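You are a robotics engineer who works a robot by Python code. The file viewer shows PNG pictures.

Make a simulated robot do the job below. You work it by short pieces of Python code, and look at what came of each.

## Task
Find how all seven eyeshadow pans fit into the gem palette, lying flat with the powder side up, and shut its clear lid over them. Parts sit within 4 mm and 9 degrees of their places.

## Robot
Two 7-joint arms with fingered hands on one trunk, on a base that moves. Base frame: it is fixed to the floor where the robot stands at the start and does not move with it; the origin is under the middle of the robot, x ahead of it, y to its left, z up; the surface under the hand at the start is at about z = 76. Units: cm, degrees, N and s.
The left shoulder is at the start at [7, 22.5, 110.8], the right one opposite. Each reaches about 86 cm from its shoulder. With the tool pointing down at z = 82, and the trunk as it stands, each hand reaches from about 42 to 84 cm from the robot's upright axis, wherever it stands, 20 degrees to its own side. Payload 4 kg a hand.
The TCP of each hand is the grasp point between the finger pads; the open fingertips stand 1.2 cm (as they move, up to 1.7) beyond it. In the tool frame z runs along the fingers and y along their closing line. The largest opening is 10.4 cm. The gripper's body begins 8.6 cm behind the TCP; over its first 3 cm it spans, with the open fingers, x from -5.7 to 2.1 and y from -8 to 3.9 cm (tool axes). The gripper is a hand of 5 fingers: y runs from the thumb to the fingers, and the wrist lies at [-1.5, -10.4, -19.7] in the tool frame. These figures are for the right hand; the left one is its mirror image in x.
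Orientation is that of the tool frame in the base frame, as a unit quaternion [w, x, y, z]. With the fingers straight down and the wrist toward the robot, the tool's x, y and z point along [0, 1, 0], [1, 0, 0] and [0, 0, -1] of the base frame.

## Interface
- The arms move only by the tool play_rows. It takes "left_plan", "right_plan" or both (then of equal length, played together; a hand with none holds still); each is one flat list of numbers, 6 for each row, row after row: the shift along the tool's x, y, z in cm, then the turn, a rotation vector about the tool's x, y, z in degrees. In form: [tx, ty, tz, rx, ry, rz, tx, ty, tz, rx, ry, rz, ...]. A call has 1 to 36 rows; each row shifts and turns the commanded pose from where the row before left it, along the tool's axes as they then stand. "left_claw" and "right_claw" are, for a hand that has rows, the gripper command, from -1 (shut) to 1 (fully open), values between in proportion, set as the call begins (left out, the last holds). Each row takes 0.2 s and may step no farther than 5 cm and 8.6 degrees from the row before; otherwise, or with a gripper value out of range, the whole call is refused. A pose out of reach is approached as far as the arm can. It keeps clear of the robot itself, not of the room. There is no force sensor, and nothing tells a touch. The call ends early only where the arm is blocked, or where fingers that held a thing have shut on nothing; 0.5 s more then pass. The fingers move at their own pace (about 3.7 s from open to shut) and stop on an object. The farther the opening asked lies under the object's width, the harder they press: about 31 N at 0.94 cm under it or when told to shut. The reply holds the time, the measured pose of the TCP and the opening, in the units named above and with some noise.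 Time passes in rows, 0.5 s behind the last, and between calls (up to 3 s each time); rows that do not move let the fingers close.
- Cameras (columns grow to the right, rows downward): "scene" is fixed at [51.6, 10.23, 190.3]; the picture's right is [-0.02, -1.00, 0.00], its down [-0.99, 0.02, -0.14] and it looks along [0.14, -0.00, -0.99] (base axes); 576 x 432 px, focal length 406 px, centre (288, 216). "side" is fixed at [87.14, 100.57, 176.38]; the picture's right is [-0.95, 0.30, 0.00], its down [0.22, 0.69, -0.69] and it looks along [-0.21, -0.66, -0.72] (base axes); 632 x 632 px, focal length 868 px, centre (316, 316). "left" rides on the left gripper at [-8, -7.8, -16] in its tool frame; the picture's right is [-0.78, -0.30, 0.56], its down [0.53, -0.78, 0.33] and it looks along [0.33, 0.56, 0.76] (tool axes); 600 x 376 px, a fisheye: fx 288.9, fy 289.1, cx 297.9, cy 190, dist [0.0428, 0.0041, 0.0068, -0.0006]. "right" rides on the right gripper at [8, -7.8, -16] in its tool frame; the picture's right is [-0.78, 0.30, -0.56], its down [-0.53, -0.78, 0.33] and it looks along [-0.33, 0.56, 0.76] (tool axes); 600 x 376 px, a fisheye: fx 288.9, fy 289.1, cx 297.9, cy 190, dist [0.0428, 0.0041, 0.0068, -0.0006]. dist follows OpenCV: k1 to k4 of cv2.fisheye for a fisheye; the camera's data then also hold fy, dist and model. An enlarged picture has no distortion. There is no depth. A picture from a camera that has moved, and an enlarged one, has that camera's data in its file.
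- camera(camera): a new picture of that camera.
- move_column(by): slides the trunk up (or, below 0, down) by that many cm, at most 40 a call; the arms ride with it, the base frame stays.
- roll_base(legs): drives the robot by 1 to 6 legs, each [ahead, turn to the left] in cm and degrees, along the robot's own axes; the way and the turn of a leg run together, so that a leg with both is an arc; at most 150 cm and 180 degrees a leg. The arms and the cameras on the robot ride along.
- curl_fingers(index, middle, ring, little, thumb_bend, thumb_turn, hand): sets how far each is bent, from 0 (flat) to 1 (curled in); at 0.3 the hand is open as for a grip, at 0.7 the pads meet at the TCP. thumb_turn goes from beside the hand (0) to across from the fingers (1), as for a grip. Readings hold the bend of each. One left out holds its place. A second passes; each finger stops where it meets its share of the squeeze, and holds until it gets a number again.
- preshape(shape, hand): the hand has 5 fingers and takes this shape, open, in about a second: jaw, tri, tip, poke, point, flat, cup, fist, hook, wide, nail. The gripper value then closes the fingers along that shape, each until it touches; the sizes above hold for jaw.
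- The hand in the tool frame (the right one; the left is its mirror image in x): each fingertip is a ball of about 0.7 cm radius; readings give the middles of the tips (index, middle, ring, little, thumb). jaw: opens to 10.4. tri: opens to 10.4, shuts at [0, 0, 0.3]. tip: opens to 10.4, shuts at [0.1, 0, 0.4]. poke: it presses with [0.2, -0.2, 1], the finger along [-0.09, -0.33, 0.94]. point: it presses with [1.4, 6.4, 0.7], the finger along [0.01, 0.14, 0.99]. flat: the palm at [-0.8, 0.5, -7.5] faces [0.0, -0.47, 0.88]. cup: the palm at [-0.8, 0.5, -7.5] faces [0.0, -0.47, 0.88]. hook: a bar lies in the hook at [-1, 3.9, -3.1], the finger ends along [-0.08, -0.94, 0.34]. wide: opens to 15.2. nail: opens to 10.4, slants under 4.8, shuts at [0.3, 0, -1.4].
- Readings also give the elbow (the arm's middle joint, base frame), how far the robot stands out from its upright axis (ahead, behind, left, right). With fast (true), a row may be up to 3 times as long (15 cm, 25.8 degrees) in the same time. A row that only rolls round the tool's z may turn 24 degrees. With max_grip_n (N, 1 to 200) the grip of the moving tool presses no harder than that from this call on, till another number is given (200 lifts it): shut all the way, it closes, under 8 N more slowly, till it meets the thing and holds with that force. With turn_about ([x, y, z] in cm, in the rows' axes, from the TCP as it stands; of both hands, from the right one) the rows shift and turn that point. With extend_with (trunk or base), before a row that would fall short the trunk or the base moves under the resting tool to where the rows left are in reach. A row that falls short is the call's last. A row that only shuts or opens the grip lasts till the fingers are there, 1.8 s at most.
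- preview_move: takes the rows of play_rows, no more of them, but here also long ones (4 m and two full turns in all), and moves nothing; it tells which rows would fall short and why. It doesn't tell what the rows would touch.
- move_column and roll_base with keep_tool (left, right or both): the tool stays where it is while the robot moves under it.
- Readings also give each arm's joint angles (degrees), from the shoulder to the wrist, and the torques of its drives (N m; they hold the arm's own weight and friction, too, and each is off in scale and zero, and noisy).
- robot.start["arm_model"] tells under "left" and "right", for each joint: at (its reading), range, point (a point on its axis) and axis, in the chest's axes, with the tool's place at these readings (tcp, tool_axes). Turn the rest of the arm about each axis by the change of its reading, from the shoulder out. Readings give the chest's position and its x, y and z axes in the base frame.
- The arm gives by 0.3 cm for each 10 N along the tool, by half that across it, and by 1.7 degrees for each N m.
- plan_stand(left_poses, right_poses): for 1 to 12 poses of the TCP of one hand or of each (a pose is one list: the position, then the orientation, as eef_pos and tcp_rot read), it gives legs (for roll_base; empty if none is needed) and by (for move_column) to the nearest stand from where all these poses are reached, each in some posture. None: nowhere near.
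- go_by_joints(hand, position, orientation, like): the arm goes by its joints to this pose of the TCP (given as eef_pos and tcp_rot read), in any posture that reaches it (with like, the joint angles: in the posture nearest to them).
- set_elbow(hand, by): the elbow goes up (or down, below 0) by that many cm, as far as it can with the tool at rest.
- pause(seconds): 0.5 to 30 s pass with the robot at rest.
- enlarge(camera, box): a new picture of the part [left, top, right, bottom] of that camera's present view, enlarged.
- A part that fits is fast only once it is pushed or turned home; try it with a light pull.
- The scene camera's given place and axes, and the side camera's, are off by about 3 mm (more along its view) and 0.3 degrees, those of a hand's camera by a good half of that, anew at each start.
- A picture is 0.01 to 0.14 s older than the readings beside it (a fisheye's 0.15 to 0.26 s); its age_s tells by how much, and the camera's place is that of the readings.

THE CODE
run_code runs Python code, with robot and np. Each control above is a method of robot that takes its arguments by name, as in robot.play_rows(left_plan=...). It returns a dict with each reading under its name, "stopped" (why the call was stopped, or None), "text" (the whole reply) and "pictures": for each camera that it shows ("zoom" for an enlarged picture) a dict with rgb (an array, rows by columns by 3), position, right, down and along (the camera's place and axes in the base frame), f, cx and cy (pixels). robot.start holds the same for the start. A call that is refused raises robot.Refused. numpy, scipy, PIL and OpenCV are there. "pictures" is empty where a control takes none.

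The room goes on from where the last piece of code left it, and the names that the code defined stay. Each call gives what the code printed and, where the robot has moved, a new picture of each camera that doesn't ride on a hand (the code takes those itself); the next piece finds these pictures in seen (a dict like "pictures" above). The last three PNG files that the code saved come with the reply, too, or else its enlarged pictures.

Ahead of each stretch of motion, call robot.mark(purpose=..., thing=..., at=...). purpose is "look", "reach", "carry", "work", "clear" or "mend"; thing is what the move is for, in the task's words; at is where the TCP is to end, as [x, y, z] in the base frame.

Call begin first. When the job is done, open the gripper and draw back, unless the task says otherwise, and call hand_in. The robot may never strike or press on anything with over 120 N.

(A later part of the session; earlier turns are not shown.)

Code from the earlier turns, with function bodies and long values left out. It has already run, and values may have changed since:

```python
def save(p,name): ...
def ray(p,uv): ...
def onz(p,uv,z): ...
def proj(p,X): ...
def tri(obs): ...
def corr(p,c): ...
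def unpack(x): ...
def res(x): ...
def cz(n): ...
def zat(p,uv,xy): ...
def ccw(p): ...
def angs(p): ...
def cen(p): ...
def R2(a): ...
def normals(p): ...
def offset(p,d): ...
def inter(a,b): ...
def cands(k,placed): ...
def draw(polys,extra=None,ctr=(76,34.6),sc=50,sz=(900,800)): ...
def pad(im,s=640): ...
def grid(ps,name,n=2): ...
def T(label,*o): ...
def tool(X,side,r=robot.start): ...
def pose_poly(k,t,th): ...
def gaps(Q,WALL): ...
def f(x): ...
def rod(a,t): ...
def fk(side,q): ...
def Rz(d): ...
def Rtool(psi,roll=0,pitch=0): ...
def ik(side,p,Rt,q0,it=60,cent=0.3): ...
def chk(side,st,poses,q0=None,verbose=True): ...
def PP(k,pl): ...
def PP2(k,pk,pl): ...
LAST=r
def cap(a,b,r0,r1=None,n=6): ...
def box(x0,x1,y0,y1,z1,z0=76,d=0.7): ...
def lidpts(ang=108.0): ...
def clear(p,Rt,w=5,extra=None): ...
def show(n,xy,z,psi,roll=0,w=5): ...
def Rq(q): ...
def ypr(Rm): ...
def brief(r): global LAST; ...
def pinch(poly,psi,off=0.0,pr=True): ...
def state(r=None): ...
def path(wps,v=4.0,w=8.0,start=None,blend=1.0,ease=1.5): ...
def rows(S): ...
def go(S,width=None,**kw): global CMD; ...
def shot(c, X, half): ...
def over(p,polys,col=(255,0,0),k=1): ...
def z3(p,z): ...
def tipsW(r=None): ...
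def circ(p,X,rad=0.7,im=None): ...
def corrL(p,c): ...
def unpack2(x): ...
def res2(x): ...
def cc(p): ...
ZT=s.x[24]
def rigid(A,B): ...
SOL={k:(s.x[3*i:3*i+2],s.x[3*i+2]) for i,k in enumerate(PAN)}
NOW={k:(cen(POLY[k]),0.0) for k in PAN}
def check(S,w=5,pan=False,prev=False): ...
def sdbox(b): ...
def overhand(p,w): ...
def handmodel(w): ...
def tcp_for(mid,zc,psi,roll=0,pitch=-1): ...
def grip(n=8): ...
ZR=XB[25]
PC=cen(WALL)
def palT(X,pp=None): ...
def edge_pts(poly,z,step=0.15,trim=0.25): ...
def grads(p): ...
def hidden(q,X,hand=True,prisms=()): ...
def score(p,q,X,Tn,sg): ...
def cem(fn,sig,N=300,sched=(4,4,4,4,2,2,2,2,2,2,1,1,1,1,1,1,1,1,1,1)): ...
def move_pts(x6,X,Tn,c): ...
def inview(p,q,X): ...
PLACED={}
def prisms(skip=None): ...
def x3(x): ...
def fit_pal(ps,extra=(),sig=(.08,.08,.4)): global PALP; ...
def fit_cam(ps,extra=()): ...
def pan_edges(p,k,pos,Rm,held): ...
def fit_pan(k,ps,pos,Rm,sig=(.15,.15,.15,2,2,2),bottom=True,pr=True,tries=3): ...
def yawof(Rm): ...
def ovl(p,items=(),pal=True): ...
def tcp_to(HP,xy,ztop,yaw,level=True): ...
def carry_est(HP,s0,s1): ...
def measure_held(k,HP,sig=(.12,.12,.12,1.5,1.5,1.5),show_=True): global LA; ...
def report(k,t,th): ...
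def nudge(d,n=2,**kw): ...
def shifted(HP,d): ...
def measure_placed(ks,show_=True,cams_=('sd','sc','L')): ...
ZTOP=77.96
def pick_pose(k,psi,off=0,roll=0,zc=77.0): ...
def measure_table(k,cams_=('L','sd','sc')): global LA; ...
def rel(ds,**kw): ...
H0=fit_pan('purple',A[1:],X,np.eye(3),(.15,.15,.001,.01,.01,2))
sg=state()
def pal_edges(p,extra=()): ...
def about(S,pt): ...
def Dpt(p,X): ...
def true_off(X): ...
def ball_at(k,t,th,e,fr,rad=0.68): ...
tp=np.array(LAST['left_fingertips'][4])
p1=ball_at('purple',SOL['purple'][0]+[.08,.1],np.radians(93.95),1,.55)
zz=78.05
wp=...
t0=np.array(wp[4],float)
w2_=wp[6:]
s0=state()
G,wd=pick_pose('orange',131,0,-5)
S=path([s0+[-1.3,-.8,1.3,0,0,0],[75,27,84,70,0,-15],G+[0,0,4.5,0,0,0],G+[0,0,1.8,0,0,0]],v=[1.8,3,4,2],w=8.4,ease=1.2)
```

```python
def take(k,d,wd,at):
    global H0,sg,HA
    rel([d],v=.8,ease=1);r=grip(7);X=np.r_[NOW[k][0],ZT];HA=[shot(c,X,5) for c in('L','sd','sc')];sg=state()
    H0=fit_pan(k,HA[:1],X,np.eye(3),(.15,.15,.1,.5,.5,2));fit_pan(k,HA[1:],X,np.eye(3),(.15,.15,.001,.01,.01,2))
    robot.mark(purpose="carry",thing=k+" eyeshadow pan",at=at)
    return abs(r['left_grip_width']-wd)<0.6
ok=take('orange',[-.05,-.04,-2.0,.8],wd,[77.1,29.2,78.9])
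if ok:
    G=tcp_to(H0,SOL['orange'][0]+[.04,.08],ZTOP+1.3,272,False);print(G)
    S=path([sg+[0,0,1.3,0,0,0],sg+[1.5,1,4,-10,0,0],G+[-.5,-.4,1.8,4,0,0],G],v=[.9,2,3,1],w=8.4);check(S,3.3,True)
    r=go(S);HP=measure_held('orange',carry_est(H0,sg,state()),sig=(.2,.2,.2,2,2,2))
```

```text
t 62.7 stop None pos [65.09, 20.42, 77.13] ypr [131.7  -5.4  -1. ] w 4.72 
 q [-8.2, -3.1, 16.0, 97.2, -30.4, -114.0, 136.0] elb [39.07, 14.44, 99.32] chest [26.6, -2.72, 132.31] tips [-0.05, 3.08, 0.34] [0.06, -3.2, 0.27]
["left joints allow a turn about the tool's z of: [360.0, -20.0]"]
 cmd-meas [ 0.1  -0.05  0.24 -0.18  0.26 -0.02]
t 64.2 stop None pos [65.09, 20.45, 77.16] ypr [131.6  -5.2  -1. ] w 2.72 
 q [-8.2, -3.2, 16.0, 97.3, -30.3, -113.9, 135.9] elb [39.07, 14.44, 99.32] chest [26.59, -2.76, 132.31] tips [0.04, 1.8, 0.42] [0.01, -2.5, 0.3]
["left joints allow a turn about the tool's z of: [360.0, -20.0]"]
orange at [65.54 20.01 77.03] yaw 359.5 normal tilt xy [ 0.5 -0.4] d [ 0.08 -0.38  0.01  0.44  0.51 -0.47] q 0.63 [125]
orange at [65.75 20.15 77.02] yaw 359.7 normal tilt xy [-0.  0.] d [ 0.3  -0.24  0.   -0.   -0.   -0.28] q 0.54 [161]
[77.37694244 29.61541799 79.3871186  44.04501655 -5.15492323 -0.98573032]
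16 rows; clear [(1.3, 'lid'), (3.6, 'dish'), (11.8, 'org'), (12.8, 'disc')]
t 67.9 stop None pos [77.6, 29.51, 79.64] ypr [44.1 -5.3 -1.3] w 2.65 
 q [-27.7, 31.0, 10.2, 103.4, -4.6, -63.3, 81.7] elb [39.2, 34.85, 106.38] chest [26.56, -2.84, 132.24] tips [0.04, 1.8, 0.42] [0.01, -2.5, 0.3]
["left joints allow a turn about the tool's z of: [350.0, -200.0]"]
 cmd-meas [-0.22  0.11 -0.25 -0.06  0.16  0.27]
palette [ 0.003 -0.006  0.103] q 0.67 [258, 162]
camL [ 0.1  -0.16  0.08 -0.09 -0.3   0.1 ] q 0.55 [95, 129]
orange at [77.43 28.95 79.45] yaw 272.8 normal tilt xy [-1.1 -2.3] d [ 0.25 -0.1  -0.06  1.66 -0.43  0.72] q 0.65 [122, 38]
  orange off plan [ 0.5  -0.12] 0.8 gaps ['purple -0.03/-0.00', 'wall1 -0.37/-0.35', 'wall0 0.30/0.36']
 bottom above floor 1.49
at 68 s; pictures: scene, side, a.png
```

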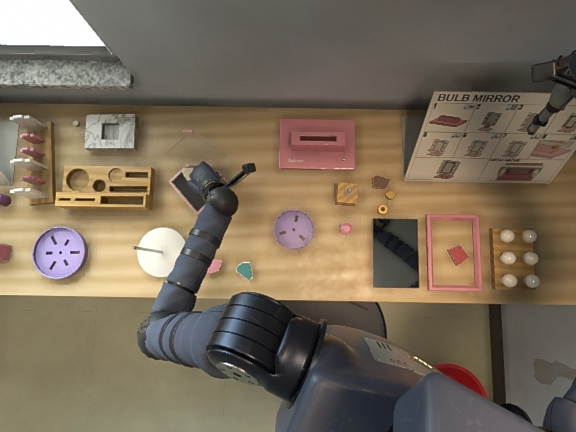

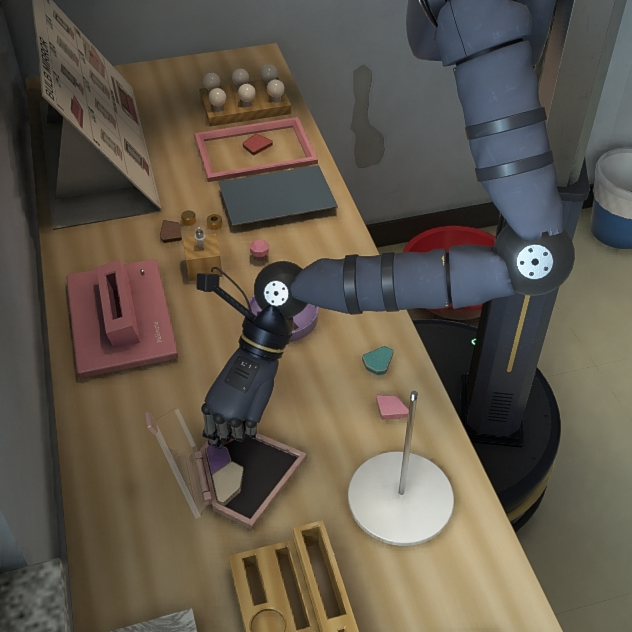

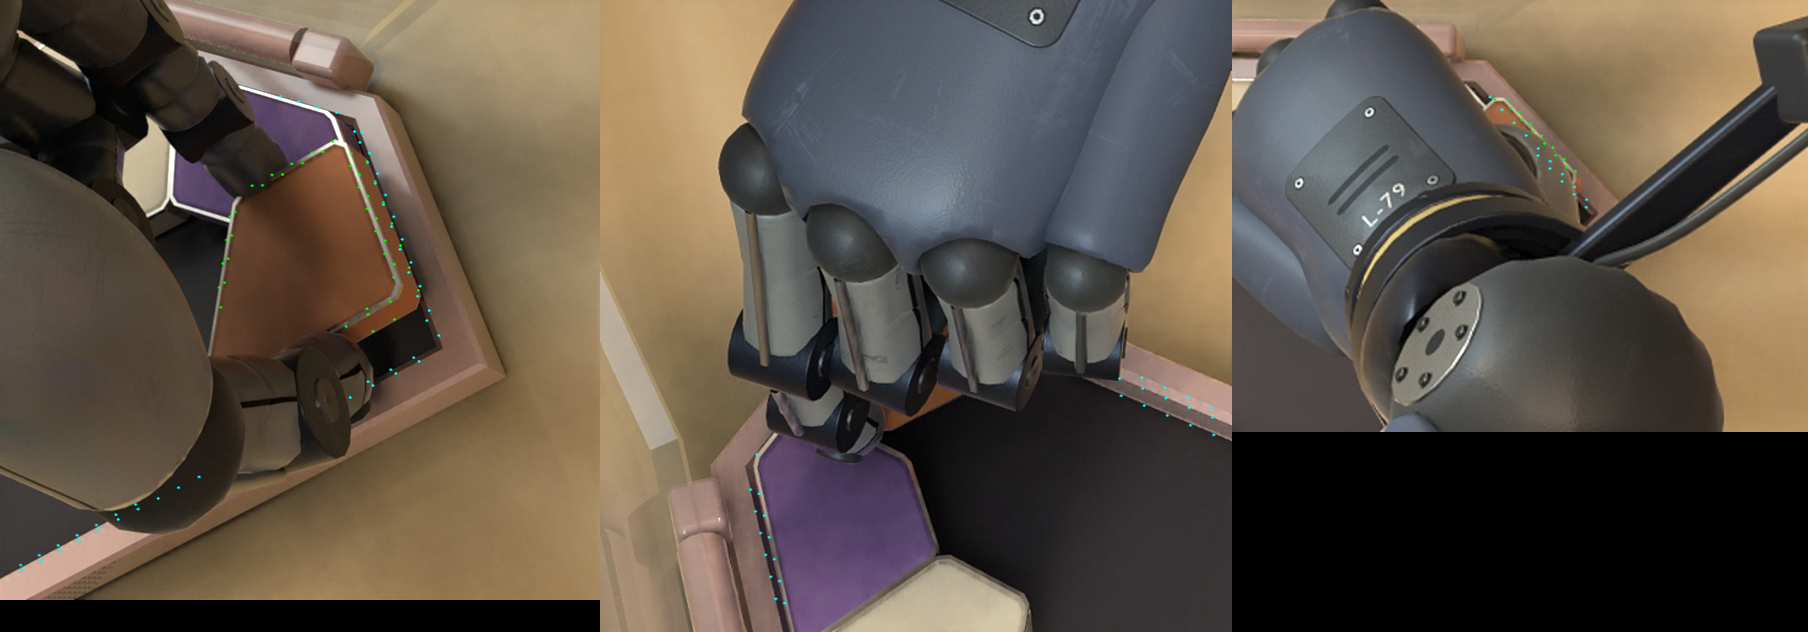

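```python
def step(HP,d,n=2):
    d=np.r_[d,np.zeros(6-len(d))];s0=state();nudge(d,n);return carry_est(HP,s0,s0+d)
HP=measure_held('orange',step(HP,[-.57,.12,-.6,-.8,0,-3],3));print(tipsW()+true_off(state()[:3]))
```

```text
t 69.0 stop None pos [76.85, 29.74, 79.14] ypr [43.3 -5.  -4. ] w 2.65 
 q [-28.8, 29.2, 9.5, 103.3, -10.2, -61.3, 83.5] elb [38.04, 34.52, 106.23] chest [26.52, -2.88, 132.24] tips [-0.04, 1.92, 0.38] [0.01, -2.5, 0.3]
["left joints allow a turn about the tool's z of: [340.0, -210.0]"]
 cmd-meas [ 0.18 -0.11 -0.1  -0.02 -0.31 -0.22]
palette [ 0.001 -0.001  0.099] q 0.67 [248, 202]
camL [ 0.24 -0.13  0.   -0.03 -0.21  0.17] q 0.68 [68, 99]
orange at [76.86 29.03 78.94] yaw 272.4 normal tilt xy [-3.1 -4.6] d [ 0.   -0.04  0.12  0.3   0.17  0.13] q 0.68 [132, 49]
  orange off plan [-0.06 -0.04] 0.4 gaps ['purple 0.34/0.35', 'wall1 0.08/0.08', 'wall0 -0.02/0.02']
 bottom above floor 0.98
camL [ 0.21 -0.14 -0.02  0.   -0.29  0.13] q 0.67 [76, 99]
[[78.57097431 30.8979563  78.89416515]
 [75.33887145 27.89068264 78.65939671]]
at 69 s; pictures: scene, side, a.png
```

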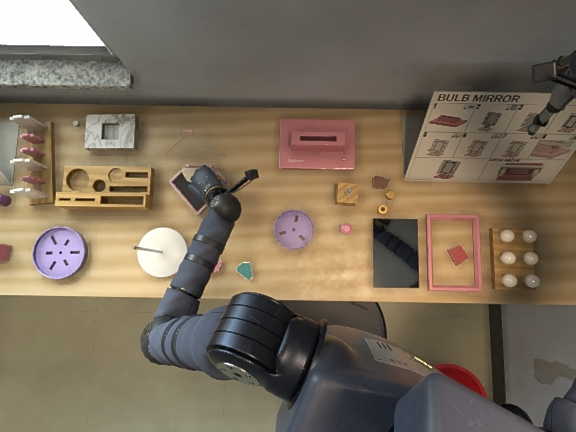

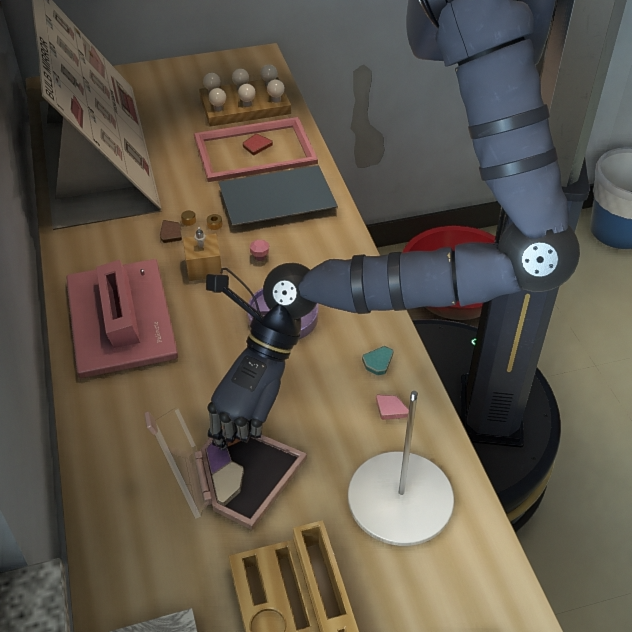

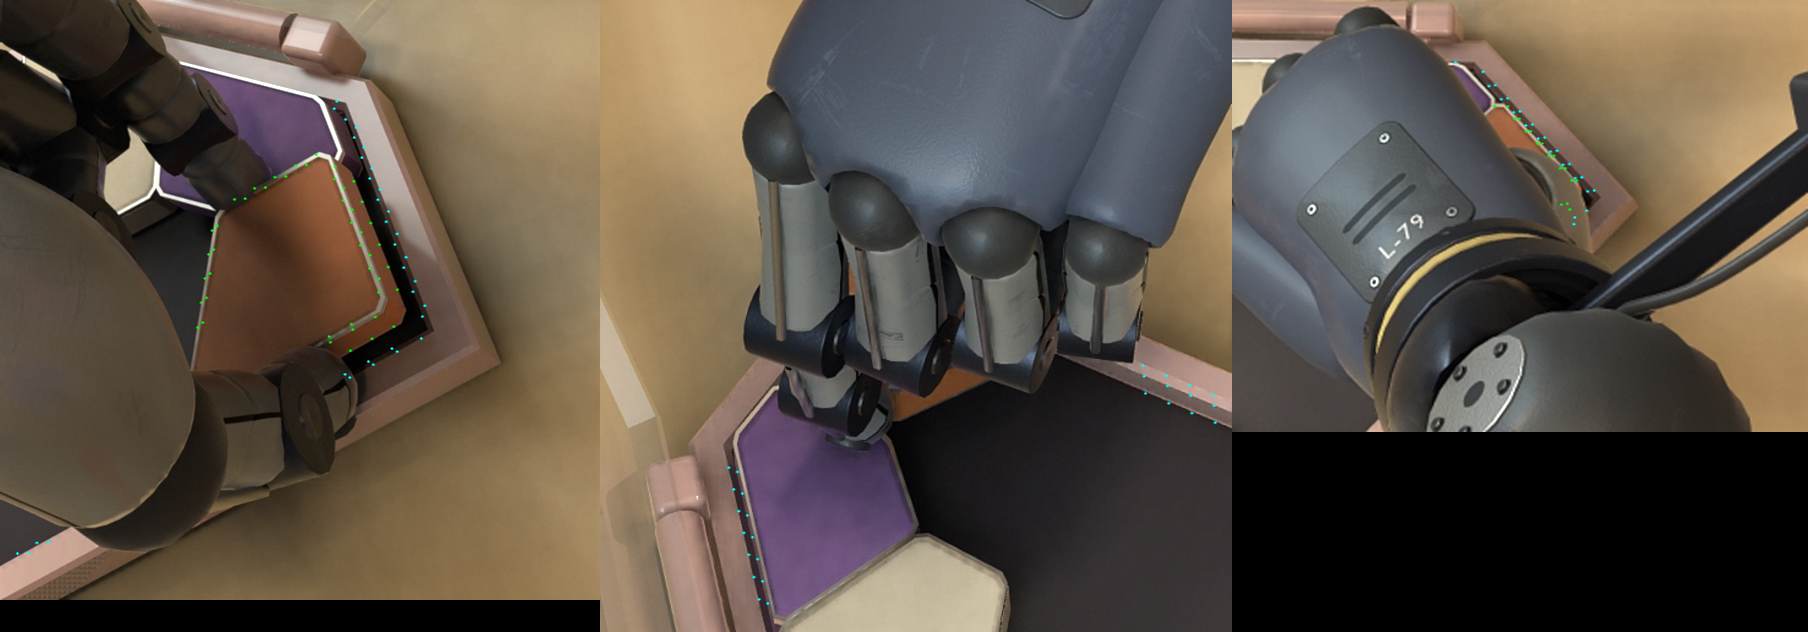

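```python
HP=measure_held('orange',step(HP,[0,.03,-.3,-.3],1),show_=False)
robot.mark(purpose="clear",thing="orange eyeshadow pan",at=(state()[:3]+[-1,0,3]).round(1).tolist())
r=nudge([0,0,0],1,width=3.9)
PLACED['orange']=(HP[0][:2]+[.1,.1],np.radians(272));measure_placed(['orange'])
```

```text
t 69.5 stop None pos [76.87, 29.73, 79.09] ypr [42.8 -5.3 -4.8] w 2.65 
 q [-28.9, 29.0, 9.4, 103.0, -11.0, -60.4, 83.7] elb [38.04, 34.52, 106.23] chest [26.5, -2.89, 132.27] tips [-0.02, 1.84, 0.42] [0.01, -2.5, 0.3]
["left joints allow a turn about the tool's z of: [340.0, -210.0]"]
 cmd-meas [-0.02  0.04 -0.25  0.26  0.28  0.78]
palette [-0.002  0.003  0.103] q 0.67 [246, 200]
camL [ 0.29 -0.08  0.07  0.06 -0.13  0.5 ] q 0.68 [66, 99]
orange at [76.88 29.1  78.86] yaw 272.1 normal tilt xy [-4.  -5.3] d [ 0.02  0.03  0.21  0.69 -0.79 -0.01] q 0.68 [132, 51]
  orange off plan [-0.04  0.02] 0.1 gaps ['purple 0.29/0.29', 'wall1 0.12/0.10', 'wall0 0.05/0.06']
 bottom above floor 0.9
t 70.8 stop None pos [76.82, 29.58, 79.02] ypr [42.6 -5.3 -4.5] w 3.96 
 q [-28.9, 28.9, 9.2, 103.1, -11.1, -60.4, 83.7] elb [38.31, 34.51, 106.41] chest [26.55, -2.9, 132.26] tips [-0.15, 2.71, 0.34] [-0.04, -2.77, 0.24]
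["left joints allow a turn about the tool's z of: [340.0, -210.0]"]
 cmd-meas [ 0.05  0.15  0.07  0.19  0.02 -0.36]
palette [ 0.019 -0.007  0.2  ] q 0.67 [246, 199]
camL [ 0.2   0.02 -0.1   0.02 -0.22  0.23] q 0.66 [59, 93]
orange at [76.75 29.31 77.96] yaw 271.6 normal tilt xy [-1.4 -2.4] d [-0.23  0.11  0.    2.44 -1.34 -0.43] q 0.66 [1, 47, 152]
  orange off plan [-0.21  0.24] -0.6 gaps ['purple 0.26/0.23', 'wall1 0.40/0.35', 'wall0 0.13/0.09']
at 71 s; pictures: scene, side, a.png
```

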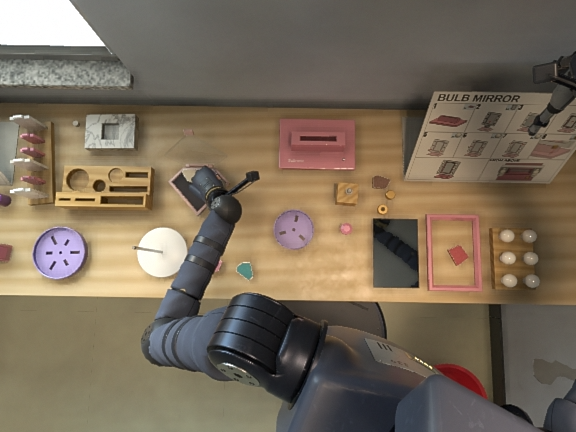

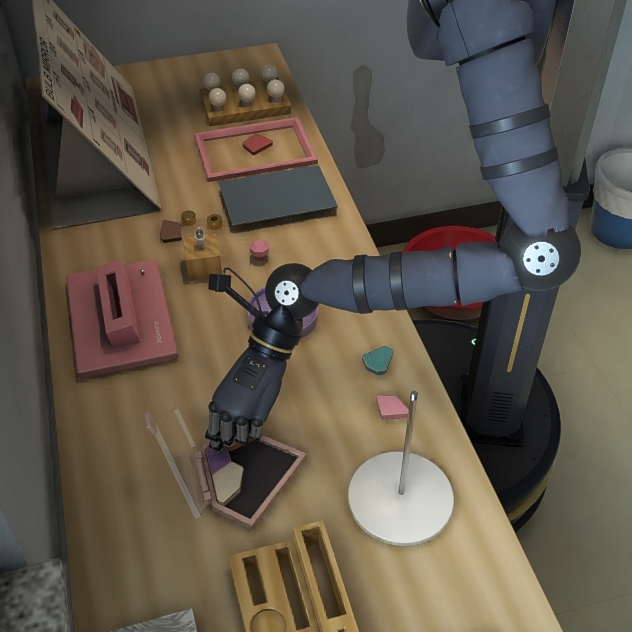

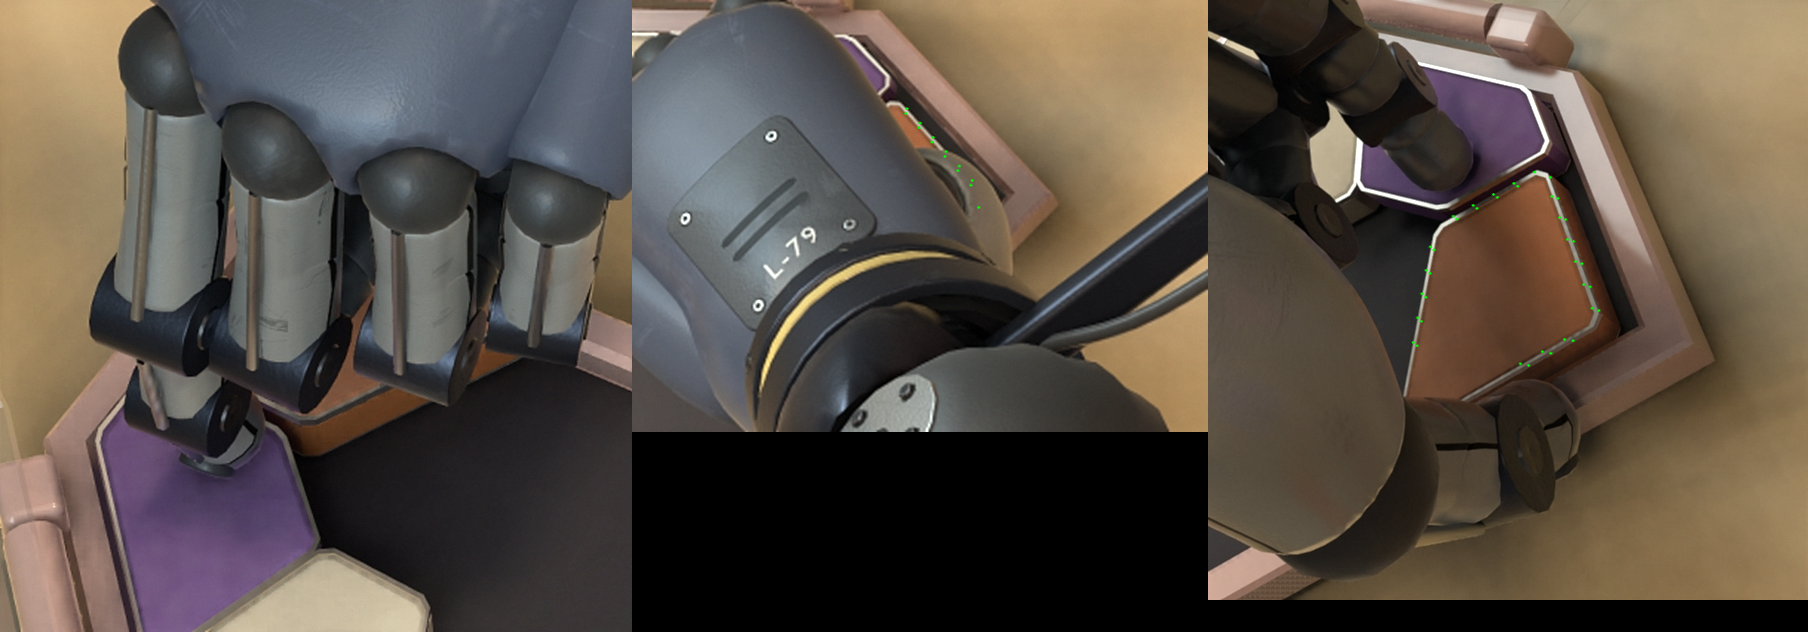

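```python
tp=np.array(LAST['left_fingertips'][0])+[.1,0,.04];s0=state();t0=np.r_[tipsW()[0],s0[3:]];t0[:3]+=true_off(t0[:3]);t0[2]-=.15;print(t0)
o0=ball_at('orange',*PLACED['orange'],1,.42,.68);o1=ball_at('orange',palT(SOL['orange'][0])+[.02,-.08],np.radians(272),1,.42,.68);print(o0,o1)
u=(o1-o0)/np.linalg.norm(o1-o0);a=[43,-5,-1]
S=about(path([np.r_[t0[:2]+[-.3,0],79.4,a],np.r_[o0-.55*u,79.3,a],np.r_[o0-.45*u,78.1,a],np.r_[o1,78.1,a]],v=[.8,1.6,.8,.3],start=t0,ease=.8),tp)
robot.mark(purpose="work",thing="orange eyeshadow pan",at=S[-1,:3].round(1).tolist())
r=go(S);PLACED['orange']=(PLACED['orange'][0]+[.15,-.2],np.radians(272));measure_placed(['orange']);print(tipsW()[0]+true_off(tipsW()[0]))
```

```text
camL [ 0.18  0.03 -0.07 -0.03 -0.22  0.16] q 0.66 [54, 93]
[79.14772686 31.3399691  78.69186602 42.56733559 -5.30507715 -4.46069297]
[75.84286132 31.31373974] [76.05400828 30.98283056]
t 72.9 stop None pos [73.9, 29.23, 78.34] ypr [43.4 -4.8 -0.4] w 4.01 
 q [-32.9, 28.7, 10.0, 105.7, -7.2, -61.0, 83.3] elb [36.38, 35.19, 106.99] chest [26.5, -2.84, 132.34] tips [-0.02, 2.66, 0.4] [0.03, -2.73, 0.26]
["left joints allow a turn about the tool's z of: [340.0, -220.0]"]
 cmd-meas [ 0.11 -0.04  0.09 -0.42 -0.2  -0.56]
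palette [ 0.02  -0.011  0.147] q 0.69 [241, 227]
camL [ 0.05 -0.02  0.08 -0.03 -0.08  0.16] q 0.65 [89, 89]
orange at [76.83 29.09 78.03] yaw 272.6 normal tilt xy [-1.5 -2.2] d [-0.07 -0.02  0.07  2.19 -1.49  0.57] q 0.66 [65, 101, 198]
  orange off plan [-0.12  0.03] 0.5 gaps ['purple 0.32/0.33', 'wall1 0.16/0.17', 'wall0 -0.02/0.03']
camL [ 0.06  0.04 -0.05 -0.01 -0.14  0.11] q 0.65 [89, 89]
[75.95123849 31.06879285 77.91711977]
at 73 s; pictures: scene, side, a.png
```

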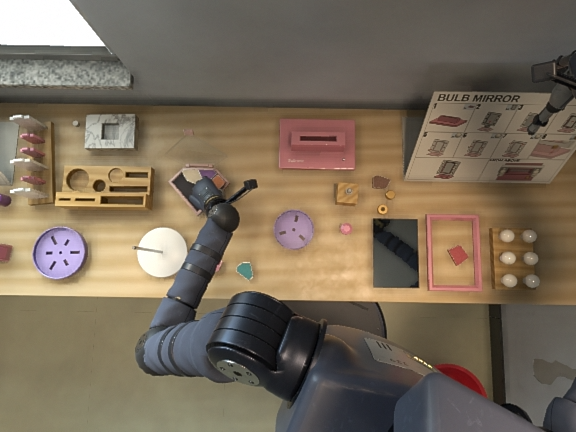

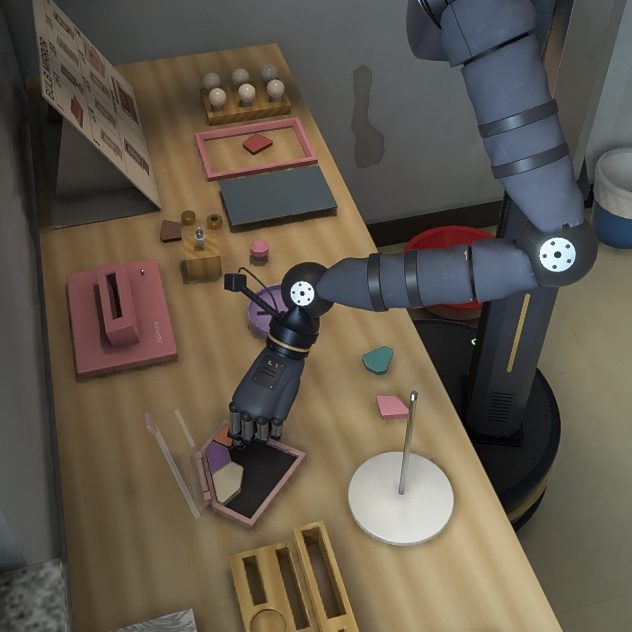

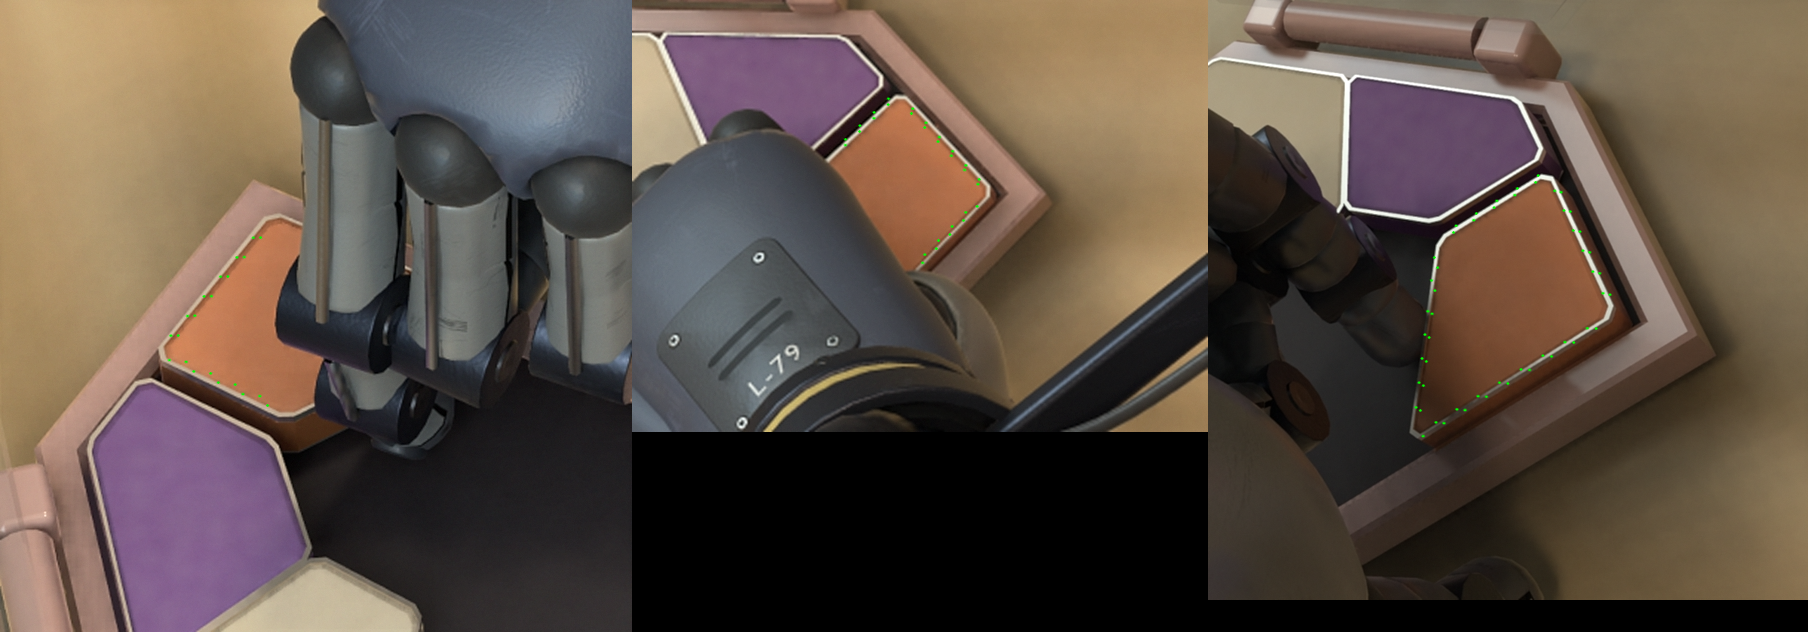

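```python
for ps_ in(0,3,6):print(ps_,end='');pick_pose('pink',ps_)
for ps_,off in((-19,0),(-88,0),(-84,0),(-88,.3),(40,0),(38,0)):print('teal',ps_,off,end='');pick_pose('teal',ps_,off)
G,wd=pick_pose('pink',3,0,0,77.05);s0=state()
S=path([s0+[-.1,.1,2,0,0,0],[68,29,83,30,0,-1],G+[0,0,4.5,0,0,0],G+[0,0,1.8,0,0,0]],v=[1.5,3,4,2],w=8.4,ease=1.2);check(S,5)
txt=robot.preview_move(left_plan=rows(np.vstack([S,G])))['text'];print(txt.split('left fingertips')[0])
if 'every row' in txt:
    nudge([.11,-.11,0],1);PLACED['orange']=(PLACED['orange'][0]+[.1,-.1],np.radians(272))
    robot.mark(purpose="reach",thing="pink eyeshadow pan",at=G[:3].round(1).tolist());s0=state()
    S=path([s0+[-.2,.2,2,0,0,0],[68,29,83,30,0,-1],G+[0,0,4.5,0,0,0],G+[0,0,1.8,0,0,0]],v=[1.5,3,4,2],w=8.4,ease=1.2)
    r=go(S,width=wd+1.4);measure_placed(['orange','purple','beige'],False,('sd','sc','L'));HL,Hf=measure_table('pink')
    save(np.hstack([pad(shot(c,[*PC,ZR],8.5)['rgb']) for c in('sd','sc')]),'b.png')
```

```text
0  index edge 2 at 2.68/3.90 angle -8.2;  thumb edge 0 at 2.11/3.76 angle -13.9; width 3.59
3  index edge 2 at 2.82/3.90 angle -11.2;  thumb edge 0 at 2.24/3.76 angle -10.9; width 3.58
6  index edge 2 at 2.95/3.90 angle -14.2;  thumb edge 0 at 2.37/3.76 angle -7.9; width 3.59
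teal -19 0  index edge 4 at 0.42/2.22 angle 16.9;  thumb edge 1 at 2.64/4.34 angle 17.8; width 4.16
teal -88 0  index edge 3 at 1.71/3.97 angle 9.0;  thumb edge 0 at 1.27/1.31 angle 8.4; width 4.31
teal -84 0  index edge 3 at 1.89/3.97 angle 5.0;  thumb edge 0 at 1.50/1.31 angle 12.4; width 4.33
teal -88 0.3  index edge 3 at 2.02/3.97 angle 9.0;  thumb edge 0 at 0.96/1.31 angle 8.4; width 4.22
teal 40 0  index edge 5 at 0.84/1.94 angle -2.4;  thumb edge 2 at 1.05/1.61 angle -3.0; width 5.03
teal 38 0  index edge 5 at 0.74/1.94 angle -0.4;  thumb edge 2 at 0.93/1.61 angle -5.0; width 5.03
  index edge 2 at 2.82/3.90 angle -11.2;  thumb edge 0 at 2.24/3.76 angle -10.9; width 3.58
10 rows; clear [(4.2, 'lid'), (5.5, 'disc'), (7.9, 'rod'), (12.0, 'org')]
every row is in reach

t 73.4 stop None pos [73.84, 29.15, 78.39] ypr [43.4 -4.8 -0.4] w 4.01 
 q [-32.7, 28.7, 9.9, 105.8, -7.2, -61.2, 83.3] elb [36.6, 35.14, 107.03] chest [26.5, -2.83, 132.34] tips [-0.02, 2.66, 0.4] [0.03, -2.73, 0.26]
["left joints allow a turn about the tool's z of: [340.0, -210.0]"]
 cmd-meas [ 0.17 -0.03 -0.05  0.    0.    0.  ]
t 76.0 stop None pos [53.62, 30.48, 78.93] ypr [ 2.9 -0.1 -1.2] w 4.87 
 q [-65.2, 5.4, 25.6, 115.0, 25.9, -18.5, 6.9] elb [17.77, 30.51, 116.89] chest [26.47, -2.88, 132.32] tips [-0.03, 3.2, 0.48] [0.01, -3.29, 0.28]
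["left joints allow a turn about the tool's z of: [0.0, -10.0]"]
 cmd-meas [ 0.03 -0.17  0.3   0.08  0.11  0.21]
palette [ 0.02  -0.012  0.142] q 0.67 [287, 283]
camL [ 0.13 -0.01 -0.08  0.   -0.05 -0.11] q 0.7 [57, 164]
orange at [76.93 28.96 77.92] yaw 272.4 normal tilt xy [-0.3 -0.9] d [-0.   -0.03 -0.04  0.85 -0.32  0.37] q 0.65 [181, 184, 184]
  orange off plan [-0.02 -0.1 ] 0.3 gaps ['purple 0.34/0.35', 'wall1 0.01/0.00', 'wall0 -0.03/-0.00']
camL [ 0.15  0.01 -0.12 -0.03 -0.1  -0.1 ] q 0.69 [64, 164]
purple at [79.48 31.95 77.95] yaw 94.3 normal tilt xy [-0.7 -0. ] d [ 0.01 -0.01 -0.01  0.03 -0.74 -0.1 ] q 0.61 [150, 175, 162]
  purple off plan [0.05 0.15] 0.3 gaps ['beige -0.00/0.03', 'orange 0.34/0.35', 'wall2 0.04/0.05', 'wall1 0.14/0.15']
camL [ 0.12 -0.01 -0.07 -0.02 -0.06 -0.11] q 0.66 [65, 164]
beige at [79.07 36.16 77.94] yaw 186.0 normal tilt xy [-1.2 -0.3] d [ 0.01  0.06 -0.02  0.28 -1.16 -0.22] q 0.56 [220, 210, 210]
  beige off plan [0.06 0.1 ] -0.2 gaps ['purple 0.05/0.09', 'wall2 0.02/0.01', 'wall3 -0.04/-0.04']
pink at [53.25 30.18 77.39] yaw 0.3 normal tilt xy [ 0.2 -0.2] d [-0.34 -0.07  0.36  0.21  0.15  0.28] q 0.7 [171]
pink at [53.59 30.23 77.02] yaw 0.5 normal tilt xy [ 0. -0.] d [ 0.   -0.02 -0.    0.    0.    0.54] q 0.52 [75, 99]
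at 76 s; pictures: scene, side, a.png, b.png
```

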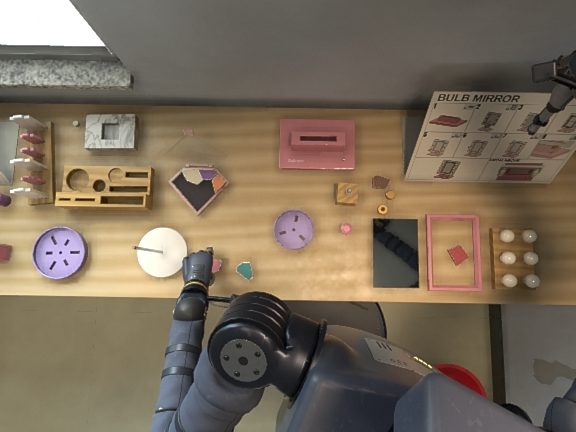

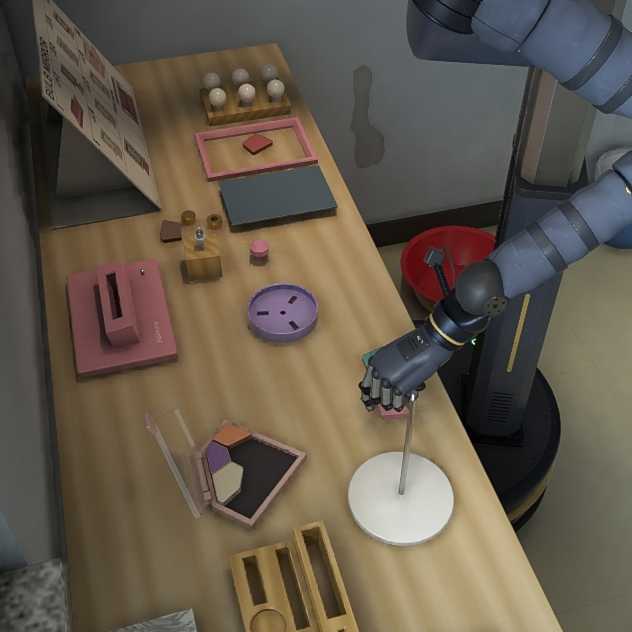

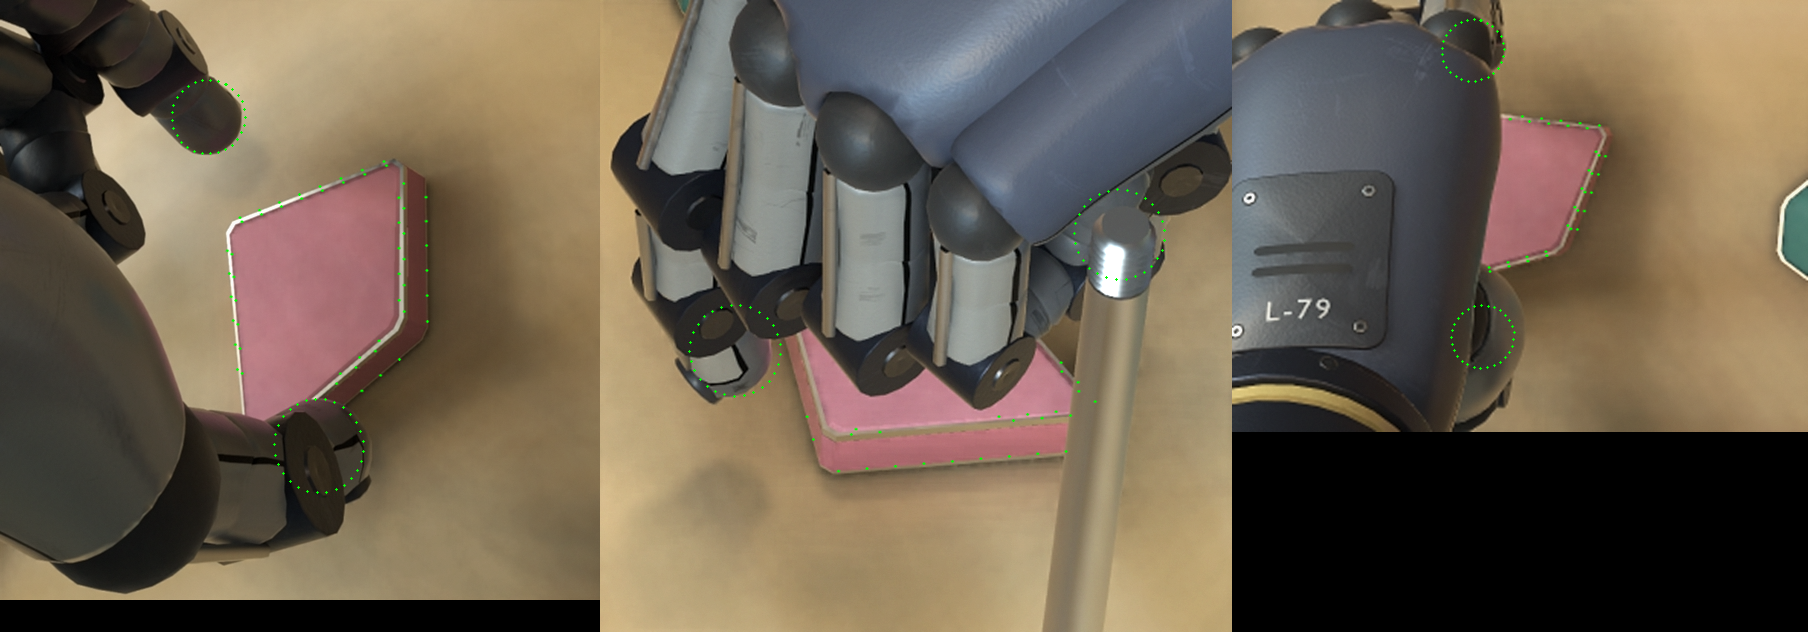

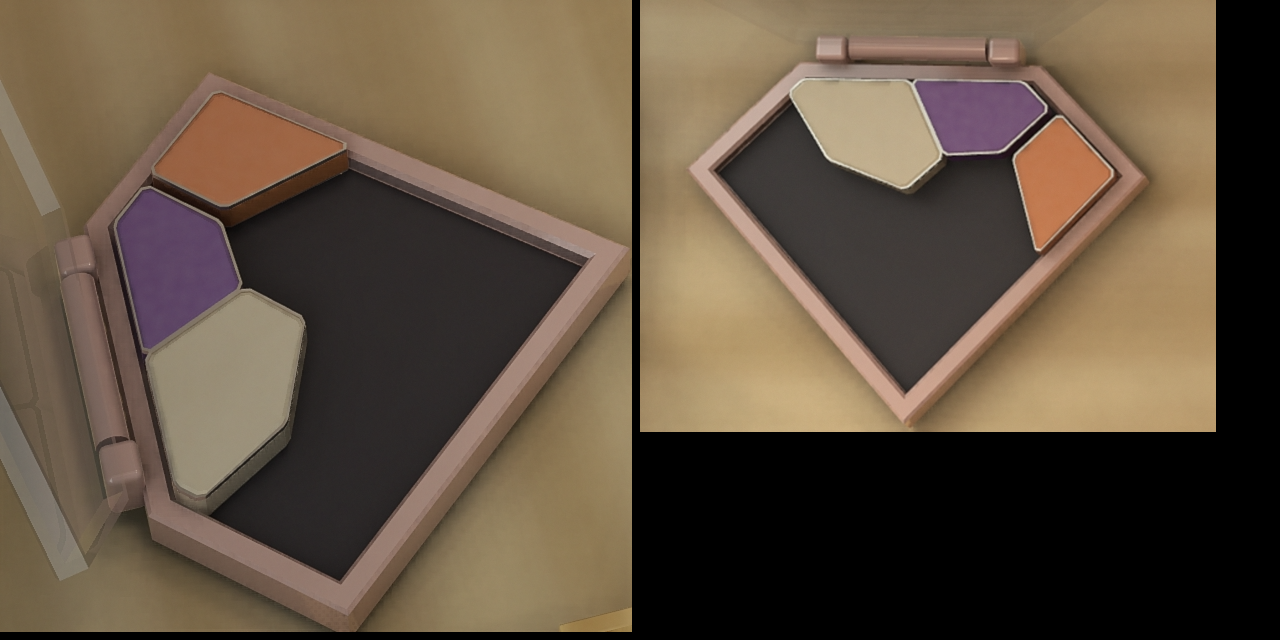

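```python
ok=take('pink',[-.13,-.14,-1.38],wd,[77.4,39.7,78.7])
if ok:
    G=tcp_to(H0,SOL['pink'][0]+[-.35,-.25],ZTOP+1.4,52.2,False);print(G)
    S=path([sg+[0,0,1.3,0,0,0],sg+[2,0,4.5,3,0,0],[68,33,83,35,0,-1],G+[-.5,-.4,1.8,-2,0,0],G],v=[.9,2,4,3.5,1],w=8.4);check(S,3.5,True)
    r=go(S);HP=measure_held('pink',carry_est(H0,sg,state()),sig=(.2,.2,.2,2,2,2))
```

```text
t 77.1 stop None pos [53.49, 30.19, 77.48] ypr [ 2.9 -0.1 -1.2] w 4.87 
 q [-63.6, 5.2, 24.6, 112.5, 25.2, -17.3, 6.5] elb [17.99, 29.86, 115.88] chest [26.47, -2.85, 132.31] tips [-0.03, 3.2, 0.48] [0.01, -3.29, 0.28]
["left joints allow a turn about the tool's z of: [10.0, -10.0]"]
 cmd-meas [-0.    0.15  0.07  0.   -0.    0.  ]
t 78.6 stop None pos [53.53, 30.21, 77.51] ypr [ 2.9 -0.1 -1.2] w 2.69 
 q [-63.6, 5.2, 24.7, 112.6, 25.2, -17.3, 6.5] elb [17.99, 29.86, 115.88] chest [26.49, -2.84, 132.31] tips [-0.03, 1.94, 0.47] [0.02, -2.52, 0.35]
["left joints allow a turn about the tool's z of: [10.0, -10.0]"]
pink at [53.19 30.37 77.25] yaw 0.8 normal tilt xy [-0.2 -0.4] d [-0.4   0.12  0.23  0.41 -0.21  0.75] q 0.68 [115]
pink at [53.35 30.26 77.02] yaw 0.5 normal tilt xy [0. 0.] d [-0.24  0.01  0.   -0.    0.    0.52] q 0.52 [34, 77]
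at 79 s; pictures: scene, side, 419_zoom.png, 420_zoom.png, 421_zoom.png
```

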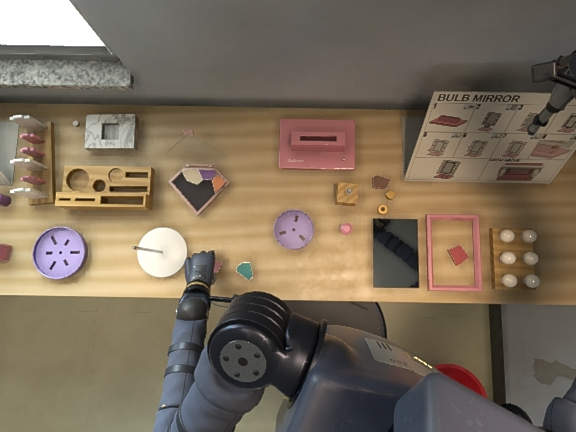

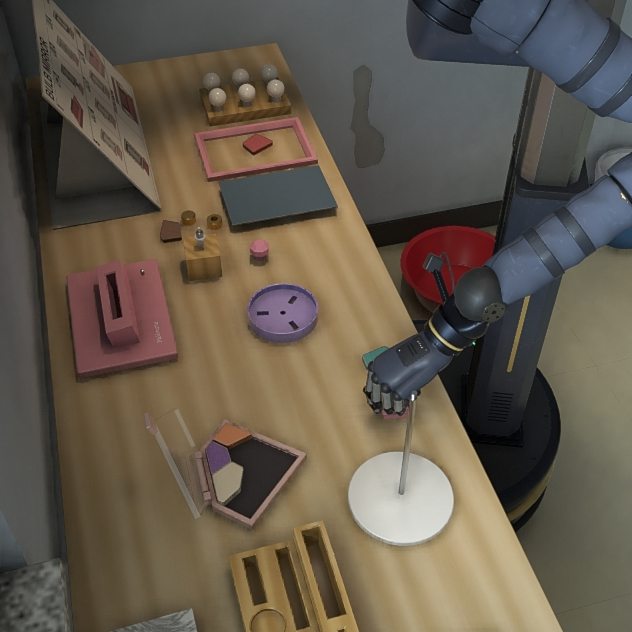

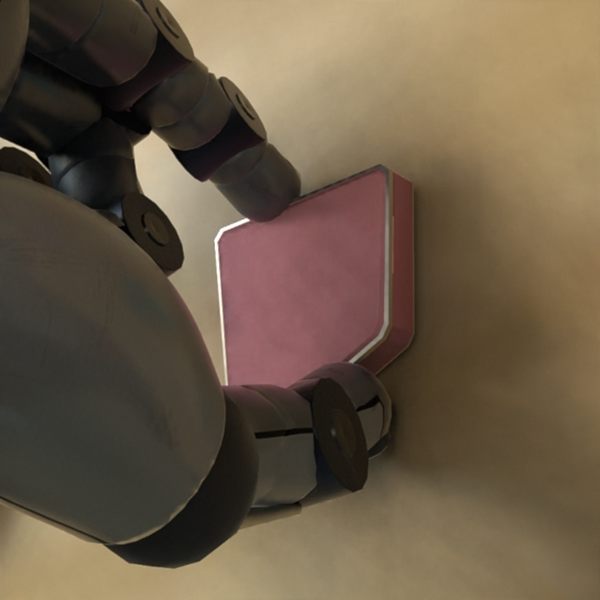

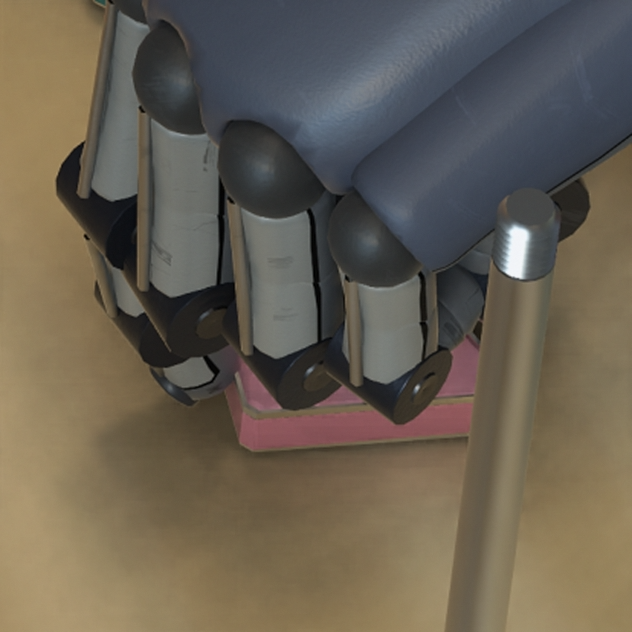

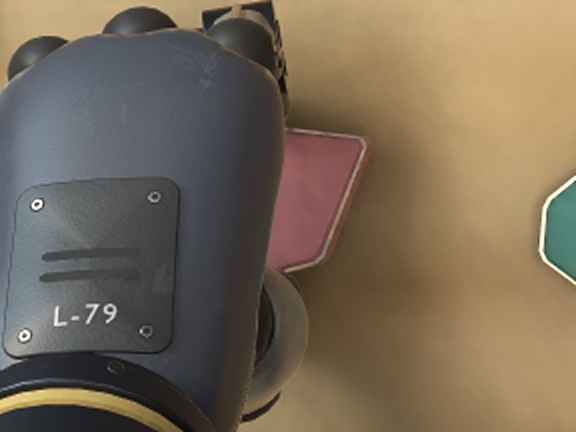

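```python
rel([[0,0,1.2],[.8,0,2.6]],v=[.8,1.5],ease=1)
def held_check(k,H0,sg):
    E=carry_est(H0,sg,state());B=shot('L',E[0],5);H=fit_pan(k,[B],*E,(.15,.15,.15,2,2,2));save(np.hstack([HA[0]['rgb'],B['rgb']]),'b.png');return np.linalg.norm(H[0]-E[0])<0.45 and LAST['left_grip_width']>2.2
if held_check('pink',H0,sg):
    G=tcp_to(carry_est(H0,sg,state()),SOL['pink'][0]+[-.35,-.25],ZTOP+1.4,52.2,False);print(G)
    S=path([[58,30.5,82.5,8,0,-1],[68,33,83,35,0,-1],G+[-.5,-.4,1.8,-2,0,0],G],v=[3,4,3.5,1],w=8.4);check(S,3.5,True)
    r=go(S);HP=measure_held('pink',carry_est(H0,sg,state()),sig=(.2,.2,.2,2,2,2))
```

```text
t 79.8 stop None pos [54.43, 30.17, 80.1] ypr [ 2.9 -0.1 -1.2] w 2.68 
 q [-65.1, 5.2, 26.7, 117.8, 25.4, -21.5, 7.7] elb [17.75, 30.5, 117.03] chest [26.51, -2.83, 132.31] tips [-0.01, 2.07, 0.42] [0.02, -2.52, 0.35]
["left joints allow a turn about the tool's z of: [10.0, -10.0]"]
 cmd-meas [-0.1   0.04  0.01  0.   -0.    0.  ]
pink at [54.1  30.3  79.89] yaw 1.2 normal tilt xy [-0.4 -0.9] d [ 0.01 -0.03  0.05  0.48 -0.17  0.41] q 0.63 [117]
[77.37303567 39.62557715 79.61541    54.36260908 -0.11190466 -1.2127171 ]
12 rows; clear [(1.7, 'lid'), (3.0, 'org'), (4.9, 'disc'), (7.4, 'rod')]
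t 82.4 stop None pos [77.44, 39.62, 79.92] ypr [54.4  0.4 -1.3] w 2.95 
 q [-17.6, 15.4, 35.0, 95.2, -8.2, -64.4, 54.6] elb [39.38, 27.19, 101.6] chest [26.51, -2.84, 132.37] tips [-0.05, 2.0, 0.37] [0.06, -2.49, 0.29]
["left joints allow a turn about the tool's z of: [60.0, -170.0]"]
 cmd-meas [-0.07  0.01 -0.3  -0.   -0.53  0.1 ]
palette [0.028 0.002 0.315] q 0.6 [137, 129]
camL [ 0.17 -0.2   0.25 -0.15  0.18 -0.44] q 0.62 [35, 222]
pink at [77.26 39.04 79.92] yaw 50.3 normal tilt xy [ 1.2 -0.2] d [ 0.16 -0.42  0.25 -0.67  0.66 -1.88] q 0.54 [121]
  pink off plan [-0.13 -0.68] -2.1 gaps ['beige -0.46/-0.50', 'wall4 0.57/0.40', 'wall3 0.72/0.58']
 bottom above floor 1.96
at 82 s; pictures: scene, side, b.png, a.png
```

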